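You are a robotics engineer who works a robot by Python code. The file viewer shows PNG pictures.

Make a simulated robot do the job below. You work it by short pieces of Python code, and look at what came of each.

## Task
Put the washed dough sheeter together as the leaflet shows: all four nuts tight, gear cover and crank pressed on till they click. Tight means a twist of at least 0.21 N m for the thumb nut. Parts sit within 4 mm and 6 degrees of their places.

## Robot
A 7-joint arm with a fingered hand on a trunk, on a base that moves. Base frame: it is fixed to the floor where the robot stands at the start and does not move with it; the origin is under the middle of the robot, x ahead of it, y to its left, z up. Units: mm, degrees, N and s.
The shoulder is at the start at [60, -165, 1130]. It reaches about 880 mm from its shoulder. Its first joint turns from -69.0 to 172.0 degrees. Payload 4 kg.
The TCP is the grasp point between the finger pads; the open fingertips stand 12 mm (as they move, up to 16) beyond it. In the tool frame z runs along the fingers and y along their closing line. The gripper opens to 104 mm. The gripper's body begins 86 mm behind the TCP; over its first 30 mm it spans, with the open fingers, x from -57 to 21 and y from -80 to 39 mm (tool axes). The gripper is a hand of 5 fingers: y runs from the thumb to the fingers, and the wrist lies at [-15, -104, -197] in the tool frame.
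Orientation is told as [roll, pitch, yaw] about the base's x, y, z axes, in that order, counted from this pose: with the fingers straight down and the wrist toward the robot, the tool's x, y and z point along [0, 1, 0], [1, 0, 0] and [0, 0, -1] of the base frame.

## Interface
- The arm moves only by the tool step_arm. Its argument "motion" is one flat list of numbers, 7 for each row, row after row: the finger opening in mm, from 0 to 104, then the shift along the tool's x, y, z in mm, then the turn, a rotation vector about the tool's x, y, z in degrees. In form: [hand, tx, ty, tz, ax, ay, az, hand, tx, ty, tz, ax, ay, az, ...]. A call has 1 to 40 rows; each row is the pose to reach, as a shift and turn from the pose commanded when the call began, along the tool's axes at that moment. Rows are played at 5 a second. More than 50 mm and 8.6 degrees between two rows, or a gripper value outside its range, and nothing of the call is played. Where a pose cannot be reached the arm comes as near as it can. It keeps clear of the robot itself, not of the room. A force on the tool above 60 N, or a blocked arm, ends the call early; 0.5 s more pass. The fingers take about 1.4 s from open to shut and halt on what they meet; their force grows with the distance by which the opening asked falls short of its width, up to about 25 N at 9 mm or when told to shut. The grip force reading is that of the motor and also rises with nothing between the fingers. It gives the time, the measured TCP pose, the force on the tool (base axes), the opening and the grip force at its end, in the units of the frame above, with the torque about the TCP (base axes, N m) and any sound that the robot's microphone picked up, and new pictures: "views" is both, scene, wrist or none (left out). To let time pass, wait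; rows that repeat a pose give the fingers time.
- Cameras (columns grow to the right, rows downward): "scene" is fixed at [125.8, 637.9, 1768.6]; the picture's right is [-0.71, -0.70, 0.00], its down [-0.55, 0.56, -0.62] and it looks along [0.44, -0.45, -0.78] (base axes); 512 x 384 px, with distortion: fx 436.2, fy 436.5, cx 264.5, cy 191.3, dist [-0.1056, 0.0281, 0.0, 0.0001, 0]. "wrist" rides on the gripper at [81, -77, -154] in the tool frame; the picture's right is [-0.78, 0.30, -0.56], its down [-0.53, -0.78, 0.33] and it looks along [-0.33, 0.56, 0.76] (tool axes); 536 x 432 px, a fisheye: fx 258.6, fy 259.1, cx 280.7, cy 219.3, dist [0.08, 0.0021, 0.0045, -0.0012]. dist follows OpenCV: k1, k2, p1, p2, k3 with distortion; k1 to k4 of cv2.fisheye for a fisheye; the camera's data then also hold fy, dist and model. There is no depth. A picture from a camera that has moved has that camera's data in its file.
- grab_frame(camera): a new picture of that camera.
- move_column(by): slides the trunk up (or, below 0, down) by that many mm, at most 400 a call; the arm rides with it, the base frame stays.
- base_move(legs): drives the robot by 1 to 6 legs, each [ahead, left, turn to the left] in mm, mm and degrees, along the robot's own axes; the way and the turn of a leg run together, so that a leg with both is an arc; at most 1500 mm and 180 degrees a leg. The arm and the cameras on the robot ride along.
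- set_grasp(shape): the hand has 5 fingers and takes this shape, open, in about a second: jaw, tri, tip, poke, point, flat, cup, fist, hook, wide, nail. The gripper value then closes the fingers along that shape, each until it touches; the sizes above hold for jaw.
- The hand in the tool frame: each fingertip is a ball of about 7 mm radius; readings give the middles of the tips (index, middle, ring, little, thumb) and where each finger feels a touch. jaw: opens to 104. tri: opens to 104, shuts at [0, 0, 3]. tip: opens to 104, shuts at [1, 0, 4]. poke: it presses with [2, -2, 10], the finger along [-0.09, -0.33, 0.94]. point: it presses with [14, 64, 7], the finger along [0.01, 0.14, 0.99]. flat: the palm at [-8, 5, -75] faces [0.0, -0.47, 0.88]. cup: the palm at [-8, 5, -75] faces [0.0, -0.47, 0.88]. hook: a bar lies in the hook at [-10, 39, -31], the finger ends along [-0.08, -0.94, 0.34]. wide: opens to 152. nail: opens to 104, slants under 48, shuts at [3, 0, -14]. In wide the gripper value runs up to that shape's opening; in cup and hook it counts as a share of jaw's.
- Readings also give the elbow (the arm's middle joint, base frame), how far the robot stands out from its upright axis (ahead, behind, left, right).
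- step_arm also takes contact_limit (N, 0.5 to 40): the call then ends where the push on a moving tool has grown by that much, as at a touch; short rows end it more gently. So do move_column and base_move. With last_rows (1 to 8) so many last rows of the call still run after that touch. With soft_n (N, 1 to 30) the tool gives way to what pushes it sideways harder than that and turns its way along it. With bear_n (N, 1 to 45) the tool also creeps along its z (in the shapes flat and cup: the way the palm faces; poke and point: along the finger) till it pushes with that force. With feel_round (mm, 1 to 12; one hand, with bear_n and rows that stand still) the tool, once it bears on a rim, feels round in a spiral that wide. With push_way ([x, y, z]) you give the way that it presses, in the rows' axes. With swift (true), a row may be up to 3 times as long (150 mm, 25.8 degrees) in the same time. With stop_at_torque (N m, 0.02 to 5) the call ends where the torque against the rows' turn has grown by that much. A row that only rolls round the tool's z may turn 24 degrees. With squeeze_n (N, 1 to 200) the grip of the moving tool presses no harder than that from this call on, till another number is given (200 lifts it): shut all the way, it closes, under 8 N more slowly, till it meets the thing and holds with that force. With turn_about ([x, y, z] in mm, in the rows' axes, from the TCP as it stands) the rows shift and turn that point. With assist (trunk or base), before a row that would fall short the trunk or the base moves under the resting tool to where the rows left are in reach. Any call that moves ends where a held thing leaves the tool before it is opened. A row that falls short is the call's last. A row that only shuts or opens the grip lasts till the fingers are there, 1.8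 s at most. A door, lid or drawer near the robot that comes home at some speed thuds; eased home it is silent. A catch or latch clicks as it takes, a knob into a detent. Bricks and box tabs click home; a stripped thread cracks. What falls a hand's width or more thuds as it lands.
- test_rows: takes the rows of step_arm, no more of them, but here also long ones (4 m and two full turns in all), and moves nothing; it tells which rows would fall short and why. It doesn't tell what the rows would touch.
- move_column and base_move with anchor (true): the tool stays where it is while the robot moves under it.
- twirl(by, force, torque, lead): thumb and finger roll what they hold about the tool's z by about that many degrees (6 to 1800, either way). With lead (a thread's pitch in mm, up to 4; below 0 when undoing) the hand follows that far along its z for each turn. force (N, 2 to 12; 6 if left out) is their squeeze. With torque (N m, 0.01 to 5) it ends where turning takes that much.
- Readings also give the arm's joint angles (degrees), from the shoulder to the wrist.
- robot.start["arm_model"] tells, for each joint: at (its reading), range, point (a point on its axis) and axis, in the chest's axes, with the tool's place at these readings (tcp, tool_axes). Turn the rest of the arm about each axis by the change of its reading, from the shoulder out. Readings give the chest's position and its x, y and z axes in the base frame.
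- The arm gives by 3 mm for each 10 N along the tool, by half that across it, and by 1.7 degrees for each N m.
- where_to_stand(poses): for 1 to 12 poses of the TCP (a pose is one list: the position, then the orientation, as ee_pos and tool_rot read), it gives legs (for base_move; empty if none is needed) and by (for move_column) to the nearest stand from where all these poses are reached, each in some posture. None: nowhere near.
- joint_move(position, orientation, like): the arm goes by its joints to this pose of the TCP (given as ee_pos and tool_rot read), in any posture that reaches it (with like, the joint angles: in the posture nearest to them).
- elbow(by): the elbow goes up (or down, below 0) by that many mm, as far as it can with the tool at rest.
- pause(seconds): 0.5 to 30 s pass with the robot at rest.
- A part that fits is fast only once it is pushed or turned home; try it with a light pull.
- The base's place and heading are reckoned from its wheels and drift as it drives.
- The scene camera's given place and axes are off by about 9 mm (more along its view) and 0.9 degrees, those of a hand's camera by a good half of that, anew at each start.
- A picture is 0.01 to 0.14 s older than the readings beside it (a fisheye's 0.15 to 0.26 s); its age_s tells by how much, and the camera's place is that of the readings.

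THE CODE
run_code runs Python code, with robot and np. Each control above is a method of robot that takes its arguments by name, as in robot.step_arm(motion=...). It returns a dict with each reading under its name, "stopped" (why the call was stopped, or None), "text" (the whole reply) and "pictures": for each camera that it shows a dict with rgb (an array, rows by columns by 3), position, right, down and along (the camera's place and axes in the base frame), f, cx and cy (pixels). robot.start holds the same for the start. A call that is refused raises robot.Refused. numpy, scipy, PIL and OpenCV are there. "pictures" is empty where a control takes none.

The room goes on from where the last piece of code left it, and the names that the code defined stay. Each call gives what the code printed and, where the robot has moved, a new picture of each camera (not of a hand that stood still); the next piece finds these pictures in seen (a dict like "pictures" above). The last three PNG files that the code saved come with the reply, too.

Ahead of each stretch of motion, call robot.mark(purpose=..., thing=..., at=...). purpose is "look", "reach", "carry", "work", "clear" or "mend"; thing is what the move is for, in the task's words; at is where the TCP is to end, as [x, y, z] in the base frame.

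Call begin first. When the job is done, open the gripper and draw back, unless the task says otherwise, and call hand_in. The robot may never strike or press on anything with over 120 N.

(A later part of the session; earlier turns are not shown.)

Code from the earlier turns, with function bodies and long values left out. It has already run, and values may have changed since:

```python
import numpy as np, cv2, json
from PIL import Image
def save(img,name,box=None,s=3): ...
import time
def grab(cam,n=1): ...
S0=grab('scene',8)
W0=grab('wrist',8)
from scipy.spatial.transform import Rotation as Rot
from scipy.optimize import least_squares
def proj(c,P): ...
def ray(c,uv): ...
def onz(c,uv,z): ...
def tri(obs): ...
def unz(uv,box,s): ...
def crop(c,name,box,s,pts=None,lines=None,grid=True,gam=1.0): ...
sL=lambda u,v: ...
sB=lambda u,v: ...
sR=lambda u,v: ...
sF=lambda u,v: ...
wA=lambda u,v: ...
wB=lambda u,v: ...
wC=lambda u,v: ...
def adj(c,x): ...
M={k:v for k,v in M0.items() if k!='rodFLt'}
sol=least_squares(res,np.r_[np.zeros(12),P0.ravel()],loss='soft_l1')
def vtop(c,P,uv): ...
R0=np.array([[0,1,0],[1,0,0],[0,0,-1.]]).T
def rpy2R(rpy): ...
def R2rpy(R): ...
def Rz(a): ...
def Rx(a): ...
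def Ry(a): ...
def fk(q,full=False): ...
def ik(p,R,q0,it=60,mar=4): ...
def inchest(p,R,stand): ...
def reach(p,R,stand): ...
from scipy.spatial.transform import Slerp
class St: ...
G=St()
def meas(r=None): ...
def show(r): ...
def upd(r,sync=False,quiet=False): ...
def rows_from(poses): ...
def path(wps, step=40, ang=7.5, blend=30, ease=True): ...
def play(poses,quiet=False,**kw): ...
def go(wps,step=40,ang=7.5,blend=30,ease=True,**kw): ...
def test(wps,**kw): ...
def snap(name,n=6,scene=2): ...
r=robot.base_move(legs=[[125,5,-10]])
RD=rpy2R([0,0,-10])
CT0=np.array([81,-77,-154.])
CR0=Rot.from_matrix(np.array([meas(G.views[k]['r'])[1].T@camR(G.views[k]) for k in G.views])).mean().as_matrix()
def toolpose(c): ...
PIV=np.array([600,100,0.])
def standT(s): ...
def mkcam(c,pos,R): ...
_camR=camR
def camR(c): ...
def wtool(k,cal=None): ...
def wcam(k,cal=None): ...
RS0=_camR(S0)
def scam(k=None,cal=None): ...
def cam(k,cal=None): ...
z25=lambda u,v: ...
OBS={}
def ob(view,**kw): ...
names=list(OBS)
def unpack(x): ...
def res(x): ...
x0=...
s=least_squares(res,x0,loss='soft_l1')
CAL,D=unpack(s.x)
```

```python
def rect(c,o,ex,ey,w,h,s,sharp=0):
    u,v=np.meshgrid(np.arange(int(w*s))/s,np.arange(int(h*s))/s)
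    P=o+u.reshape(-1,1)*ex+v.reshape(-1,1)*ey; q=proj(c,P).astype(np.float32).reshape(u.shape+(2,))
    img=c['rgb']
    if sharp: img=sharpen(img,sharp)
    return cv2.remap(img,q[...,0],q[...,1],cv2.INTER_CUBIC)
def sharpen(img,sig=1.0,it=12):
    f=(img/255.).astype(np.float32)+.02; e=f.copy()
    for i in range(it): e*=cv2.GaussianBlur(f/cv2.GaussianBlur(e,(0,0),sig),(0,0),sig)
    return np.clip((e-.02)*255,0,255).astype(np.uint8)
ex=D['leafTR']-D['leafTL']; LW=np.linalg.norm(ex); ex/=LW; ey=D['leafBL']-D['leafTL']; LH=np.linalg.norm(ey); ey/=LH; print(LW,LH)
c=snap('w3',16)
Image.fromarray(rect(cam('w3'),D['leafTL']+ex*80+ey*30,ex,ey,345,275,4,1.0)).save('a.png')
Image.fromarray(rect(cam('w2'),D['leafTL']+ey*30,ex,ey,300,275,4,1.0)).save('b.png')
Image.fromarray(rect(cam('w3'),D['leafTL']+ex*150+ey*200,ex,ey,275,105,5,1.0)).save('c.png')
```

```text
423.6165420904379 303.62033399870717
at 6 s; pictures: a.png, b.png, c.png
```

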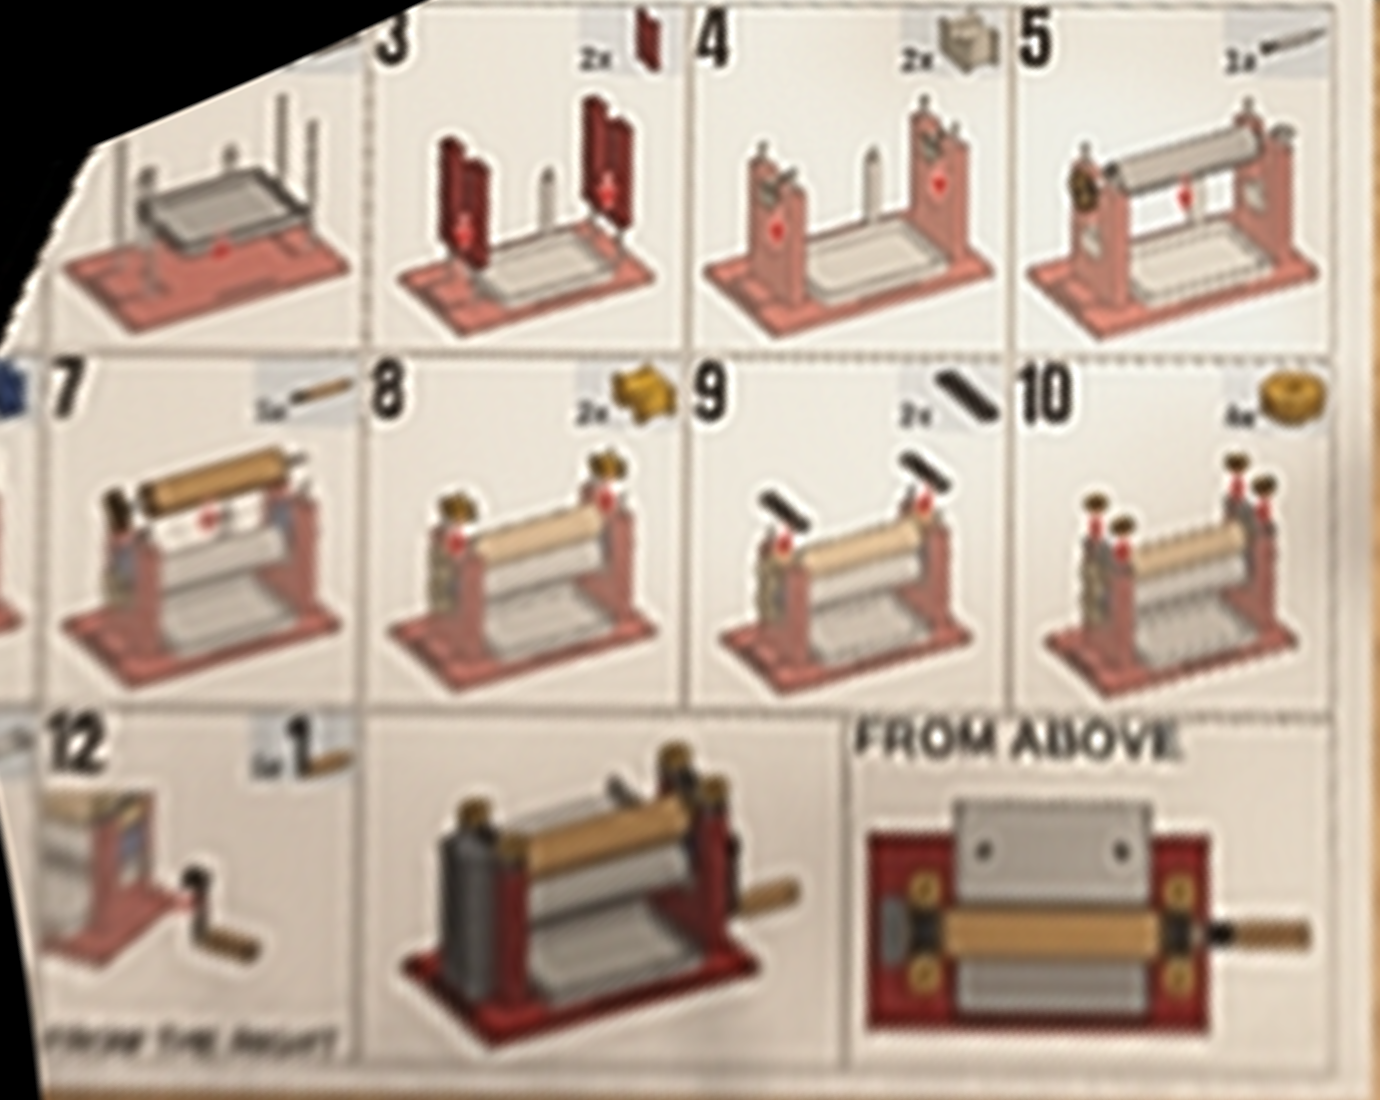

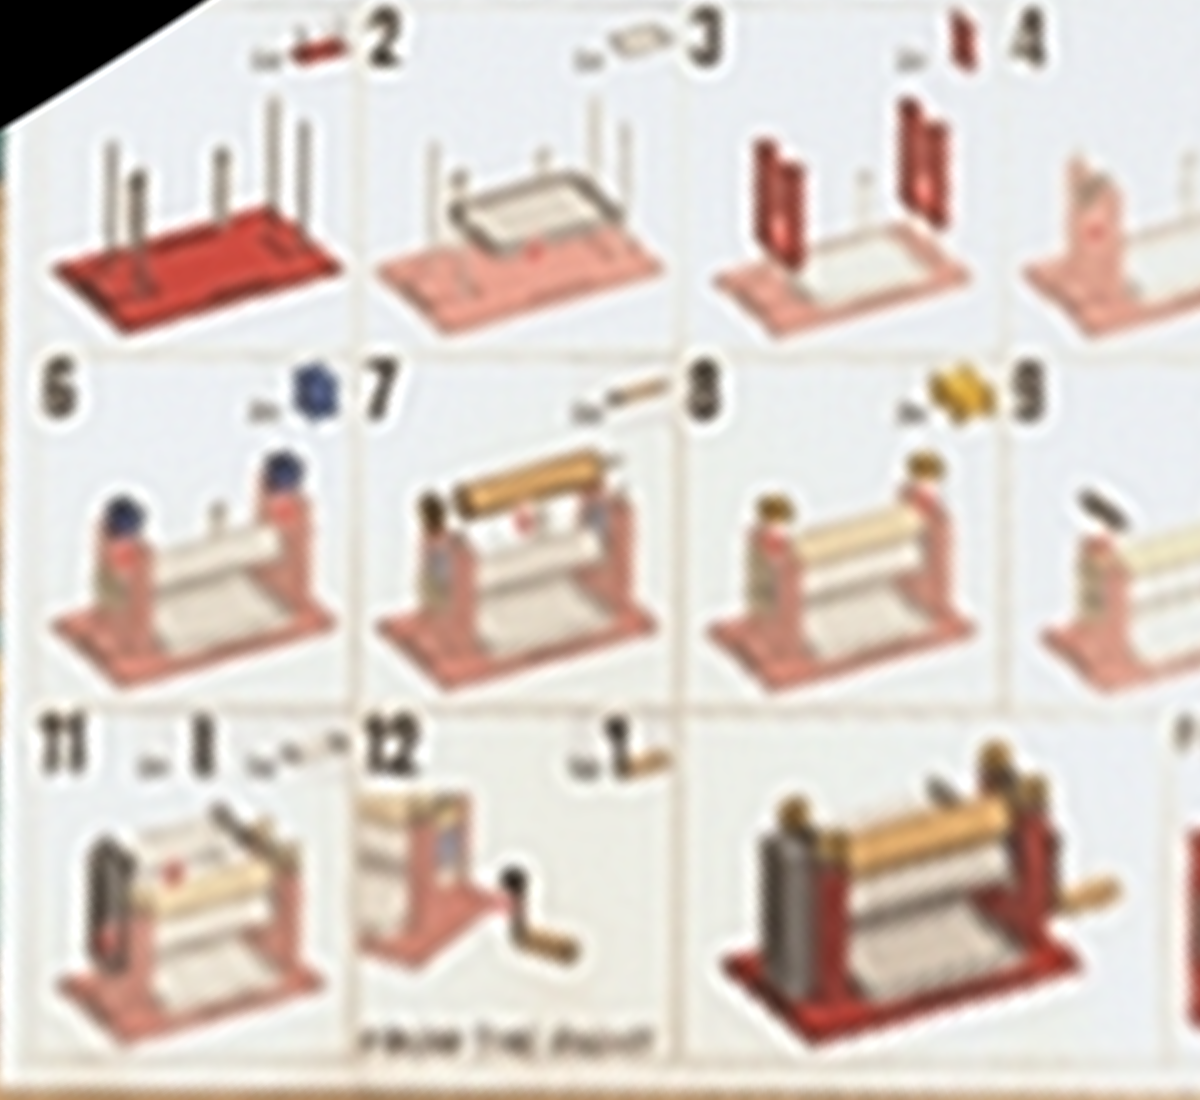

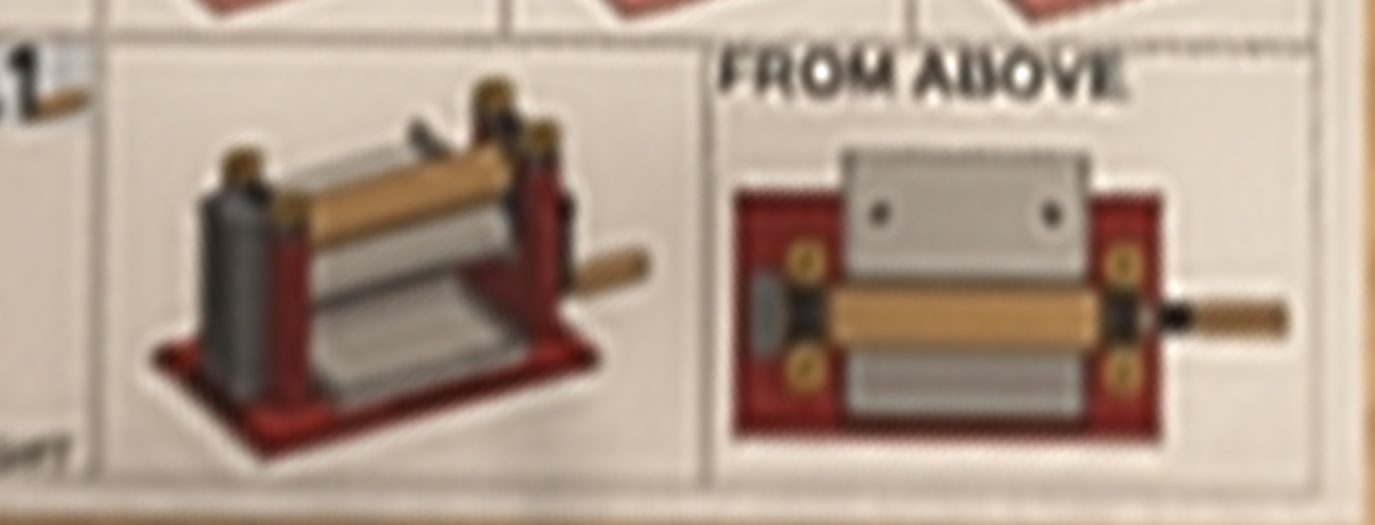

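```python
import copy
from scipy.ndimage import map_coordinates
PR={}; PRI={}; PARTS={}
I3=np.eye(3); AXY=np.array([[1,0,0],[0,0,1],[0,-1,0.]]); AXX=np.array([[0,0,1],[0,1,0],[-1,0,0.]])
def box(x0,x1,y0,y1,z0,z1): return ('b',np.array([x0+x1,y0+y1,z0+z1])/2,I3,np.abs(np.array([x1-x0,y1-y0,z1-z0]))/2)
def cylz(x,y,z0,z1,r): return ('c',np.array([x,y,(z0+z1)/2]),I3,np.array([r,r,abs(z1-z0)/2]))
def cyly(x,z,y0,y1,r): return ('c',np.array([x,(y0+y1)/2,z]),AXY,np.array([r,r,abs(y1-y0)/2]))
def ring(x,y,z,r): return ('o',np.array([x,y,z]),I3,np.array([r,r,0.]))
def rbox(c,R,h): return ('b',np.array(c,float),R,np.array(h,float))
def cal_from(P):
    return dict(he=np.array([P['he%d'%i] for i in range(6)]),sc=np.array([P['sc%d'%i] for i in range(6)]),
      st={s:np.array([P.get('st%d_%d'%(s,i),0.) for i in range(3)]) for s in range(G.stand+1)},
      v={k:np.array([P['v_%s_%d'%(k,i)] for i in range(6)]) for k in G.views if 'v_%s_0'%k in P})
for i in range(6):
    PR['he%d'%i]=CAL['he'][i]; PRI['he%d'%i]=(0,3 if i<3 else .35); PR['sc%d'%i]=CAL['sc'][i]; PRI['sc%d'%i]=(0,12 if i<3 else .7)
HE=['he%d'%i for i in range(6)]; SC=['sc%d'%i for i in range(6)]
def STP(s):
    ns=['st%d_%d'%(s,i) for i in range(3)]
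    for i,n in enumerate(ns):
        if n not in PR: PR[n]=PR.get('st%d_%d'%(s-1,i),0.); PRI[n]=(PR[n],8 if i<2 else .8)
    return ns
def VP(*ks):
    ns=[]
    for k in ks:
        for i in range(6):
            n='v_%s_%d'%(k,i); ns.append(n)
            if n not in PR: PR[n]=0.; PRI[n]=(0,.55 if i<3 else .07)
    return ns
STP(0)
# an instance = one shape at one pose; 'frame' is None (world), 'mach' or 'tool'
INST={}
def inst(name,shape,pose,frame=None):
    INST[name]=(shape,frame)
    for k,v in zip(['x','y','z','rx','ry','a'],pose): PR[name+'.'+k]=float(v)
def PP(name,ks='x y a'): return [name+'.'+k for k in ks.split()]
def ipose(name,P=None,tool=None):
    P=P or PR; p=np.array([P[name+'.x'],P[name+'.y'],P[name+'.z']]); R=Rot.from_euler('xyz',[P[name+'.rx'],P[name+'.ry'],P[name+'.a']],degrees=True).as_matrix()
    fr=INST[name][1]
    if fr=='tool':
        tp,tR=tool; tR=tR@R0.T; return tp+tR@p,tR@R
    if fr is not None:
        q,Q=ipose(fr,P,tool); return q+Q@p,Q@R
    return p,R
def wprims(name,P,tool=None):
    p,R=ipose(name,P,tool); return [(t,p+R@c,R@Q,h) for t,c,Q,h in PARTS[INST[name][0]](P)]
def cast(prims,o,d):
    n=len(d); T=np.full(n,np.inf); N=np.zeros((n,3)); I=np.full(n,-1)
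    for i,(t,c,R,h) in enumerate(prims):
        if t=='o': continue
        oo=(o-c)@R; dd=d@R; dd=np.where(np.abs(dd)<1e-9,1e-9,dd)
        if t=='b':
            t1=(-h-oo)/dd; t2=(h-oo)/dd; lo=np.minimum(t1,t2); tn=lo.max(1); tf=np.maximum(t1,t2).min(1); ax=lo.argmax(1)
            ok=(tn<tf)&(tn>0)&(tn<T); nn=np.zeros((n,3)); nn[np.arange(n),ax]=-np.sign(dd[np.arange(n),ax])
        else:
            a=dd[:,0]**2+dd[:,1]**2; b=oo[0]*dd[:,0]+oo[1]*dd[:,1]; cc=oo[0]**2+oo[1]**2-h[0]**2; disc=b*b-a*cc; sq=np.sqrt(np.maximum(disc,0))
            s1=(-b-sq)/a; s2=(-b+sq)/a; z1=(-h[2]-oo[2])/dd[:,2]; z2=(h[2]-oo[2])/dd[:,2]; zl=np.minimum(z1,z2)
            tn=np.maximum(s1,zl); tf=np.minimum(s2,np.maximum(z1,z2)); ok=(disc>0)&(tn<tf)&(tn>0)&(tn<T)
            q=oo+dd*tn[:,None]; nn=np.where((s1>zl)[:,None],np.c_[q[:,:2]/h[0],np.zeros(n)],np.c_[np.zeros((n,2)),-np.sign(dd[:,2])])
        T[ok]=tn[ok]; N[ok]=nn[ok]@R.T; I[ok]=i
    return T,N,I
def spoints(prim,U,sil,o):
    t,c,R,h=prim; L=U*h
    if sil is not None and sil.any():
        oo=(o-c)@R; a=np.arctan2(oo[1],oo[0])+sil*np.arccos(min(1,h[0]/max(1e-6,np.hypot(oo[0],oo[1]))))
        m=sil!=0; L[m,0]=h[0]*np.cos(a[m]); L[m,1]=h[0]*np.sin(a[m])
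    return c+L@R.T
def gensamples(prim,c,sp):
    t,cc,R,h=prim; mm=max(np.linalg.norm(cc-c['position'])-.5*np.linalg.norm(h),100)/c['f']*sp; U=[];V=[];Sg=[]
    if t=='b':
        for ax in range(3):
            n=int(2*h[ax]/mm)
            if n<1: continue
            ts=(np.arange(n)+.5)/n*2-1
            for s1 in(-1,1):
                for s2 in(-1,1):
                    u=np.zeros((n,3)); u[:,ax]=ts; u[:,(ax+1)%3]=s1; u[:,(ax+2)%3]=s2; v=u.copy(); v[:,ax]+=.1/h[ax]; U.append(u);V.append(v);Sg.append(np.zeros(n))
    else:
        n=max(8,int(2*np.pi*h[0]/mm)); a=np.arange(n)/n*2*np.pi
        for s in((-1,1) if t=='c' else(0,)):
            U.append(np.c_[np.cos(a),np.sin(a),np.full(n,s)]); V.append(np.c_[np.cos(a+.01),np.sin(a+.01),np.full(n,s)]); Sg.append(np.zeros(n))
        n=int(2*h[2]/mm)
        if t=='c' and n>0:
            ts=(np.arange(n)+.5)/n*2-1
            for s in(-1,1): U.append(np.c_[np.zeros((n,2)),ts]); V.append(np.c_[np.zeros((n,2)),ts+.1/h[2]]); Sg.append(np.full(n,s))
    if not U: return np.zeros((0,3)),np.zeros((0,3)),np.zeros(0)
    return np.vstack(U),np.vstack(V),np.concatenate(Sg)
PALM=np.array([(845,480),(880,415),(935,418),(1240,665),(1340,650),(1340,1080),(1070,1080),(1055,955),(990,900),(940,770),(940,610),(850,560)])/2.5
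def handmask(k):
    if k=='S': return np.zeros((384,512),np.uint8)
    v=G.views[k.split(':')[-1]]; p,R=wtool(k.split(':')[-1]); tips=np.array(v['r']['fingertips'])
    c=cam(k); m=np.zeros(c['rgb'].shape[:2],np.uint8)
    sph=Rot.random(40,random_state=0).apply([0,0,1])
    def hull(items,extra=None):
        q=np.vstack([proj(c,p+(np.array(a)+sph*r)@R.T) for a,r in items])
        if extra is not None: q=np.vstack([q,extra])
        cv2.fillConvexPoly(m,cv2.convexHull(np.clip(q,-2000,2000).astype(np.int32)),1)
    if k.startswith('S:'):
        for t in tips[:4]: hull([(t,11),((t[0],25,-90),16),((t[0],t[1]*.6+30,-45),12)])
        hull([(tips[4],11),((0,-35,-105),22),((0,tips[4][1]*.6-25,-45),14)])
        hull([((5,20,-100),22),((-40,20,-100),22),((-15,-75,-175),48)]); hull([((-15,-75,-175),48),((-15,-104,-197),62)]); hull([((85,-84,-163),26),((20,-90,-180),15)])
        el=(np.array(v['r']['elbow'])-p)@R; hull([((-15,-104,-197),58),(el,68)])
        ch=np.array(v['r']['chest position']); sh=(ch+np.array(v['r']['chest axes']).T@[58,-165,0]-p)@R; hull([(el,68),(sh,75)])
    else:
        cv2.fillPoly(m,[PALM.astype(np.int32)],1)
        hull([(tips[4],9.5)],np.array([(930,600),(880,600),(800,635),(745,710),(790,830),(940,770)])/2.5)
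        for t in tips[:4]: hull([(t,9.5),(t+[0,6,-18],9.5)],np.array([(865,422),(850,520)])/2.5)
        yy,xx=np.mgrid[:432,:536]; m[np.hypot(xx-275,yy-218)>305]=1
        m=cv2.dilate(m,np.ones((5,5),np.uint8))
    return m
def present(k):
    return G.views[k.split(':')[-1]].get('inst',G.scene0) if k!='S' else G.scene0
def vtool(k,cal): return None if k=='S' else wtool(k.split(':')[-1],cal)
def vissamples(k,names,sp=2.0,usemask=True):
    c=cam(k); tool=vtool(k,CAL); allp=[]; own=[]
    for n in set(present(k))|set(names):
        w=wprims(n,PR,tool); allp+=w; own+=[n]*len(w)
    own=np.array(own+['']); H,W=c['rgb'].shape[:2]; hm=handmask(k); out=[]
    for n in names:
        for j,pr in enumerate(wprims(n,PR,tool)):
            U,V,Sg=gensamples(pr,c,sp)
            if not len(U): continue
            P=spoints(pr,U,Sg,c['position']); q=proj(c,P); t=proj(c,spoints(pr,V,Sg,c['position']))-q; tn=np.linalg.norm(t,axis=1); t/=tn[:,None]+1e-12; nr=np.c_[-t[:,1],t[:,0]]
            ok=(q[:,0]>4)&(q[:,0]<W-5)&(q[:,1]>4)&(q[:,1]<H-5)&((P-c['position'])@c['along']>0)
            if usemask: ok[ok]=hm[q[ok,1].astype(int),q[ok,0].astype(int)]==0
            if not ok.any(): continue
            U,Sg,P,q,nr=U[ok],Sg[ok],P[ok],q[ok],nr[ok]; dist=np.linalg.norm(P-c['position'],axis=1)
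            Ta,Na,Ia=cast(allp,c['position'],ray(c,q+.04*nr)); Tb,Nb,Ib=cast(allp,c['position'],ray(c,q-.04*nr))
            vis=np.minimum(Ta,Tb)>dist-(1.2+ (Sg!=0)*.25*pr[3][0]+(pr[0]=='c')*.4)
            if pr[0]!='o':
                with np.errstate(invalid='ignore'): vis&=((Na*Nb).sum(1)<.9)|(np.abs(Ta-Tb)>2)|(own[Ia]!=own[Ib])
            if vis.any(): out.append(dict(n=n,j=j,U=U[vis],S=Sg[vis],q=q[vis],nr=nr[vis],sil=(own[Ia]!=own[Ib])[vis]))
    return out
def findedges(k,smp,rng=3.,thr=5.,sep=2.5):
    c=cam(k); img=c['rgb'].astype(np.float32); ss=np.arange(-rng-1.5,rng+1.51,.25)
    allq=np.vstack([s['q'] for s in smp]); alln=np.vstack([s['nr'] for s in smp])
    for s in smp:
        q,nr=s['q'],s['nr']; tg=np.c_[nr[:,1],-nr[:,0]]; prof=0
        for a in(-.8,0,.8):
            X=q[:,None]+ss[None,:,None]*nr[:,None]+a*tg[:,None]
            prof=prof+cv2.remap(img,X[...,0].astype(np.float32),X[...,1].astype(np.float32),cv2.INTER_CUBIC)/3
        g=np.linalg.norm(prof[:,4:]-prof[:,:-4],axis=2); sm=ss[2:-2]
        pk=(g[:,1:-1]>=g[:,:-2])&(g[:,1:-1]>g[:,2:]); sc=np.where(pk,g[:,1:-1]*np.exp(-.5*(sm[1:-1]/(.75*rng))**2),0); i=sc.argmax(1)+1; a=np.arange(len(q))
        gm=g[a,i]; w=np.clip(g-.6*gm[:,None],0,None)*(np.abs(sm[None]-sm[i][:,None])<1.3); off=(w*sm).sum(1)/(w.sum(1)+1e-9)
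        d=allq[None]-q[:,None]; dn=np.abs((d*nr[:,None]).sum(2)); dt=np.abs((d*tg[:,None]).sum(2))
        near=((dn>.5)&(dn<sep)&(dt<1.5)&(np.abs(nr@alln.T)>.8)).any(1)
        s['e']=q+off[:,None]*nr; s['w']=np.where((sc.max(1)>0)&(gm>thr)&(np.abs(off)<rng),np.clip(gm/20,0,1)**.5,0)*np.where(near,.4,1)
def fit(views,names,free,rngs=(3,2,1.5),sp=2.,sig=.6,extra=None,quiet=False,only=None,usemask=True):
    global CAL
    CAL=cal_from(PR)
    for rng in rngs:
        S_={}
        for k in views:
            nn=[n for n in names if n in present(k)]
            smp=vissamples(k,nn,sp,usemask) if nn else []
            if smp:
                findedges(k,smp,rng)
                if only:
                    for s in smp: s['w']=s['w']*only(k,s)
                S_[k]=smp
        def f(x):
            P=dict(PR); P.update(zip(free,x)); cal=cal_from(P); r=[]; cache={}
            for k,smp in S_.items():
                c=cam(k,cal); tool=vtool(k,cal); pts=[]
                for s in smp:
                    key=(s['n'],k if INST[s['n']][1]=='tool' else 0)
                    if key not in cache: cache[key]=wprims(s['n'],P,tool)
                    pts.append(spoints(cache[key][s['j']],s['U'],s['S'],c['position']))
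                if k not in cat: cat[k]=[np.concatenate([s[a] for s in smp]) for a in('e','nr','w')]
                e,nr,w=cat[k]; d=((proj(c,np.vstack(pts))-e)*nr).sum(1)/.5
                r.append(np.sign(d)*np.sqrt(np.log1p(d*d))*.5*w/sig*.5)
            r.append([(P[n]-PRI[n][0])/PRI[n][1] if n in PRI else (P[n]-PR[n])/10 for n in free])
            if extra: r.append(extra(P,cal))
            return np.concatenate(r)
        cat={}; x0=np.array([PR[n] for n in free]); x=x0.copy()
        for it in range(3):
            r0=f(x); J=np.array([(f(x+.02*e)-r0)/.02 for e in np.eye(len(x))]).T; H=J.T@J; dx=-np.linalg.solve(H,J.T@r0)
            for a in(1,.5,.25,.1):
                if (f(x+a*dx)**2).sum()<(r0**2).sum(): x=x+a*dx; break
            if np.abs(dx).max()<.03: break
        PR.update(zip(free,map(float,x))); CAL=cal_from(PR)
    sd=np.sqrt(np.diag(np.linalg.inv(H)))
    if not quiet:
        print(' '.join(f'{n}={PR[n]:.2f}({s:.2f})' for n,s in zip(free,sd)))
        print({k:(int((cat[k][2]>0).sum()),round(float(np.median(np.abs(np.concatenate([((s['q']-s['e'])*s['nr']).sum(1)[s['w']>0] for s in smp])))),2)) for k,smp in S_.items()})
    return S_
def overlay(k,names,bx=None,s=None,name=None,mar=12,size=700,sharp=0,draw=True,gam=1.):
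    c=cam(k); smp=vissamples(k,names,.8,False); H,W=c['rgb'].shape[:2]
    q=np.vstack([a['q'] for a in smp]) if smp else np.zeros((0,2))
    if bx is None:
        if not len(q): return np.zeros((10,10,3),np.uint8)
        bx=(max(0,int(q[:,0].min())-mar),max(0,int(q[:,1].min())-mar),min(W,int(q[:,0].max())+mar),min(H,int(q[:,1].max())+mar))
    s=s or max(1,int(size/max(bx[2]-bx[0],bx[3]-bx[1])))
    im=crop(sharpen(c['rgb'],sharp) if sharp else c['rgb'],None,bx,s,gam=gam)
    if draw:
        for p in (q-bx[:2]+.5)*s-.5:
            x,y=int(round(p[0])),int(round(p[1]))
            if 0<=x<im.shape[1] and 0<=y<im.shape[0]: im[y:y+(2 if s>4 else 1),x:x+(2 if s>4 else 1)]=(0,255,0)
    cv2.putText(im,f'{k} {bx[:2]} x{s}',(30,im.shape[0]-6),0,.45,(255,0,255),1)
    if name: Image.fromarray(im).save(name)
    return im
def tile(ims,name,cols=2):
    rows=[]
    for i in range(0,len(ims),cols):
        rr=ims[i:i+cols]; h=max(a.shape[0] for a in rr); rows.append(np.hstack([np.pad(a,((0,h-a.shape[0]+3),(0,3),(0,0))) for a in rr]))
    w=max(a.shape[1] for a in rows); Image.fromarray(np.vstack([np.pad(a,((0,0),(0,w-a.shape[1]),(0,0))) for a in rows])).save(name)
# models
PR.update(rdx=36.2,rdy=110.5,rh=178,rr=4,px0=-85,px1=85,py0=-135,py1=159,pt=10,pox=72,poy=60,por=8,poh=96,pinr=3,pinh=12)
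def m_mach(P):
    o=[box(P['px0'],P['px1'],P['py0'],P['py1'],-P['pt'],0)]
    for a in(-1,1):
        for b in(-1,1): o.append(cylz(a*P['rdx'],b*P['rdy'],0,P['rh'],P['rr']))
    for b in(-1,1): o+=[cylz(P['pox'],b*P['poy'],0,P['poh'],P['por']),cylz(P['pox'],b*P['poy'],P['poh'],P['poh']+P['pinh'],P['pinr'])]
    return o
PARTS['mach']=m_mach
cm=np.mean([D['rod'+n+'b'] for n in('FL','FR','BL','BR')],0); inst('mach','mach',[*cm,0,0,-11])
PR.update(lw=LW/2,lh=LH); PARTS['leaf']=lambda P:[box(0,.3,-P['lw'],P['lw'],0,P['lh'])]
inst('leaf','leaf',[*(D['leafBL']+D['leafBR'])/2,0,29,-9.7])
PR.update(gw=155,gl=221,ww=159,wl=215,mt=3)
PARTS['gmat']=lambda P:[box(-P['gl'],P['gl'],-P['gw'],P['gw'],-P['mt'],0)]; PARTS['wmat']=lambda P:[box(-P['wl'],P['wl'],-P['ww'],P['ww'],-P['mt'],0)]
inst('gmat','gmat',[*(D['matFR']+D['matBL'])/2,0,0,-9.6])
a,b,c_=[onz(cam('S'),sR(*uv),824) for uv in[(720,1178),(1305,830),(540,255)]]; print(a,b,c_,onz(cam('w3'),z25(622,499),824))
inst('wmat','wmat',[*(a+c_)/2,0,0,-11]); PR['ww']=np.linalg.norm(a-b)/2; PR['wl']=np.linalg.norm(c_-b)/2
G.scene0=['mach','leaf','gmat','wmat']
t=time.time()
fit(['S','w0','w1','w2','w3'],G.scene0,HE+SC+STP(0)+VP('w0','w1','w2','w3')+PP('mach','x y z a')+PP('leaf','x y z ry a')+PP('gmat','x y z a')+PP('wmat','x y z a')+'rdx rdy rr px0 px1 py0 py1 pox poy por lw lh gw gl ww wl'.split(),sp=3)
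print(time.time()-t)
overlay('w2',G.scene0,(0,90,330,340),4,'a.png'); overlay('S',G.scene0,(200,30,480,270),5,'b.png')
```

```text
[ 452.03 -145.84  824.  ] [ 389.67 -450.44  824.  ] [ 822.28 -540.71  824.  ] [ 887.65 -239.12  824.  ]
he0=6.45(2.33) he1=4.28(2.34) he2=-0.44(2.53) he3=-0.07(0.08) he4=0.01(0.07) he5=0.19(0.09) sc0=-12.75(3.14) sc1=9.25(3.50) sc2=20.88(3.15) sc3=0.53(0.13) sc4=-0.66(0.12) sc5=0.35(0.10) st0_0=2.17(1.19) st0_1=-2.10(1.17) st0_2=-0.12(0.12) v_w0_0=0.01(0.55) v_w0_1=-0.01(0.55) v_w0_2=-0.23(0.49) v_w0_3=0.02(0.06) v_w0_4=0.07(0.05) v_w0_5=0.01(0.07) v_w1_0=0.05(0.48) v_w1_1=0.84(0.48) v_w1_2=-0.22(0.43) v_w1_3=0.09(0.05) v_w1_4=0.07(0.05) v_w1_5=0.01(0.05) v_w2_0=0.07(0.38) v_w2_1=-0.26(0.39) v_w2_2=0.05(0.39) v_w2_3=0.01(0.05) v_w2_4=0.07(0.05) v_w2_5=-0.01(0.05) v_w3_0=0.04(0.49) v_w3_1=-0.37(0.50) v_w3_2=0.50(0.43) v_w3_3=-0.02(0.06) v_w3_4=0.04(0.06) v_w3_5=0.05(0.05) mach.x=585.31(2.33) mach.y=99.42(2.38) mach.z=831.84(2.60) mach.a=-10.83(0.12) leaf.x=748.08(2.38) leaf.y=50.70(2.41) leaf.z=824.29(2.65) leaf.ry=29.28(0.21) leaf.a=-9.94(0.12) gmat.x=759.48(2.58) gmat.y=435.94(2.50) gmat.z=825.46(2.77) gmat.a=-9.34(0.11) wmat.x=641.94(2.53) wmat.y=-339.96(2.78) wmat.z=828.71(3.02) wmat.a=-12.05(0.13) rdx=36.12(0.13) rdy=110.68(0.25) rr=3.51(0.07) px0=-84.25(0.47) px1=85.58(0.39) py0=-135.39(0.44) py1=160.66(0.40) pox=70.93(0.32) poy=60.44(0.21) por=8.57(0.15) lw=211.31(0.41) lh=302.03(0.63) gw=154.86(0.42) gl=220.90(0.70) ww=156.66(0.83) wl=220.04(0.66)
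{'S': (1262, 0.19), 'w0': (776, 0.15), 'w1': (1162, 0.14), 'w2': (1450, 0.18), 'w3': (1002, 0.18)}
4.448147296905518
at 6 s; pictures: a.png, b.png
```

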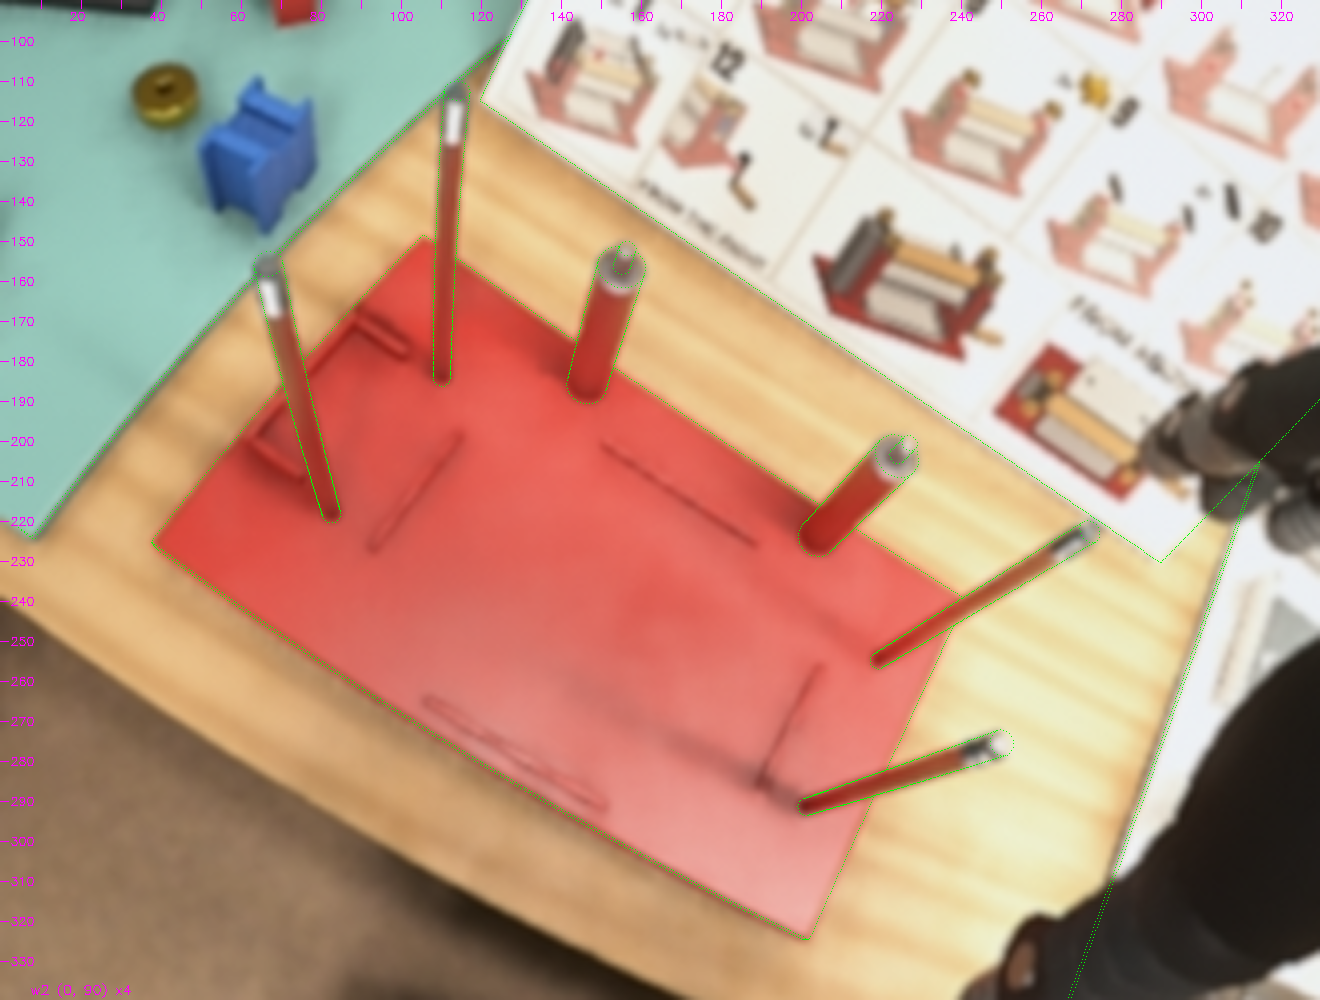

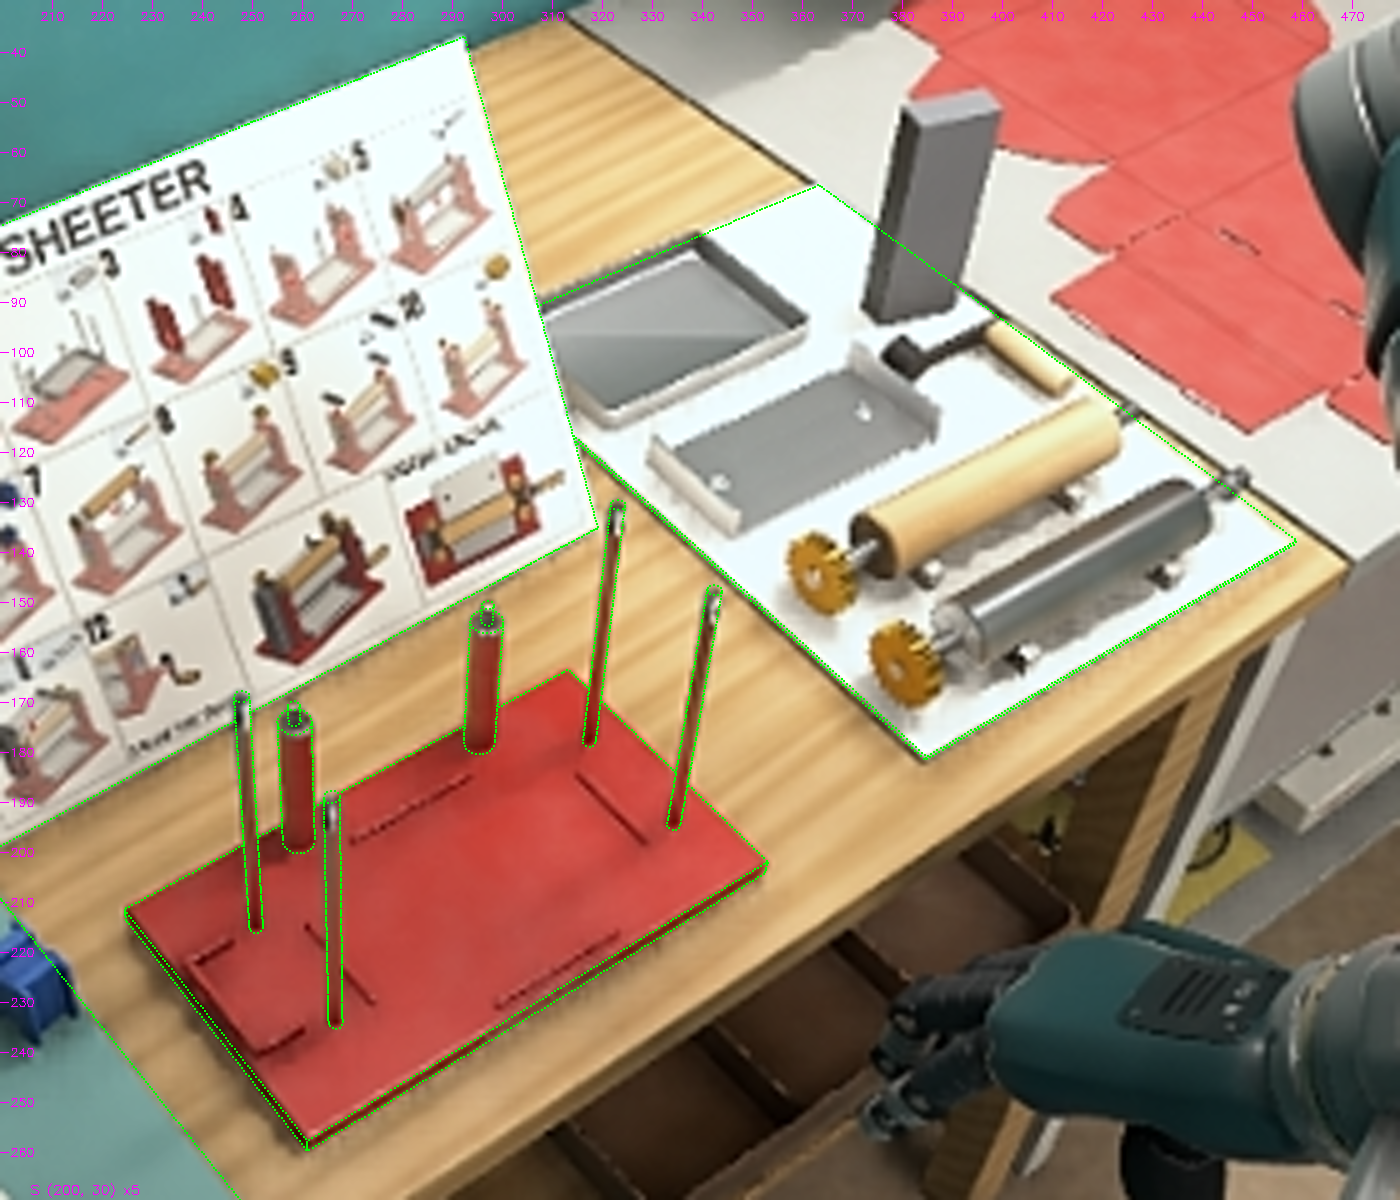

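```python
def tipcircles(k,cal=None,r=7):
    kk=k.split(':')[-1]; p,R=wtool(kk,cal); c=cam(k,cal); L=[]
    for t in np.array(G.views[kk]['r']['fingertips']):
        P=p+R@t; d=P-c['position']; d/=np.linalg.norm(d); u=np.cross(d,[0,0,1.]); u/=np.linalg.norm(u); v=np.cross(d,u); a=np.linspace(0,2*np.pi,40)
        L.append(proj(c,P+r*(np.cos(a)[:,None]*u+np.sin(a)[:,None]*v)))
    return L
c0=copy.deepcopy(CAL); c0['he'][:3]=0
ims=[]
for k in['w2','w3']:
    ims+=[crop(cam(k),None,(275,175,345,240),9,lines=tipcircles(k,c0),gam=.6),crop(cam(k),None,(225,305,295,370),9,lines=tipcircles(k,c0),gam=.6)]
tile(ims,'a.png')
ims=[]
for k in['w0','w1','w2','w3']:
    L=tipcircles('S:'+k); q=np.vstack(L); bx=(int(q[:,0].min())-12,int(q[:,1].min())-12,int(q[:,0].max())+12,int(q[:,1].max())+12)
    ims.append(crop(cam('S:'+k),None,bx,7,lines=L,gam=.7))
tile(ims,'b.png')
```

```text
at 6 s; pictures: a.png, b.png
```

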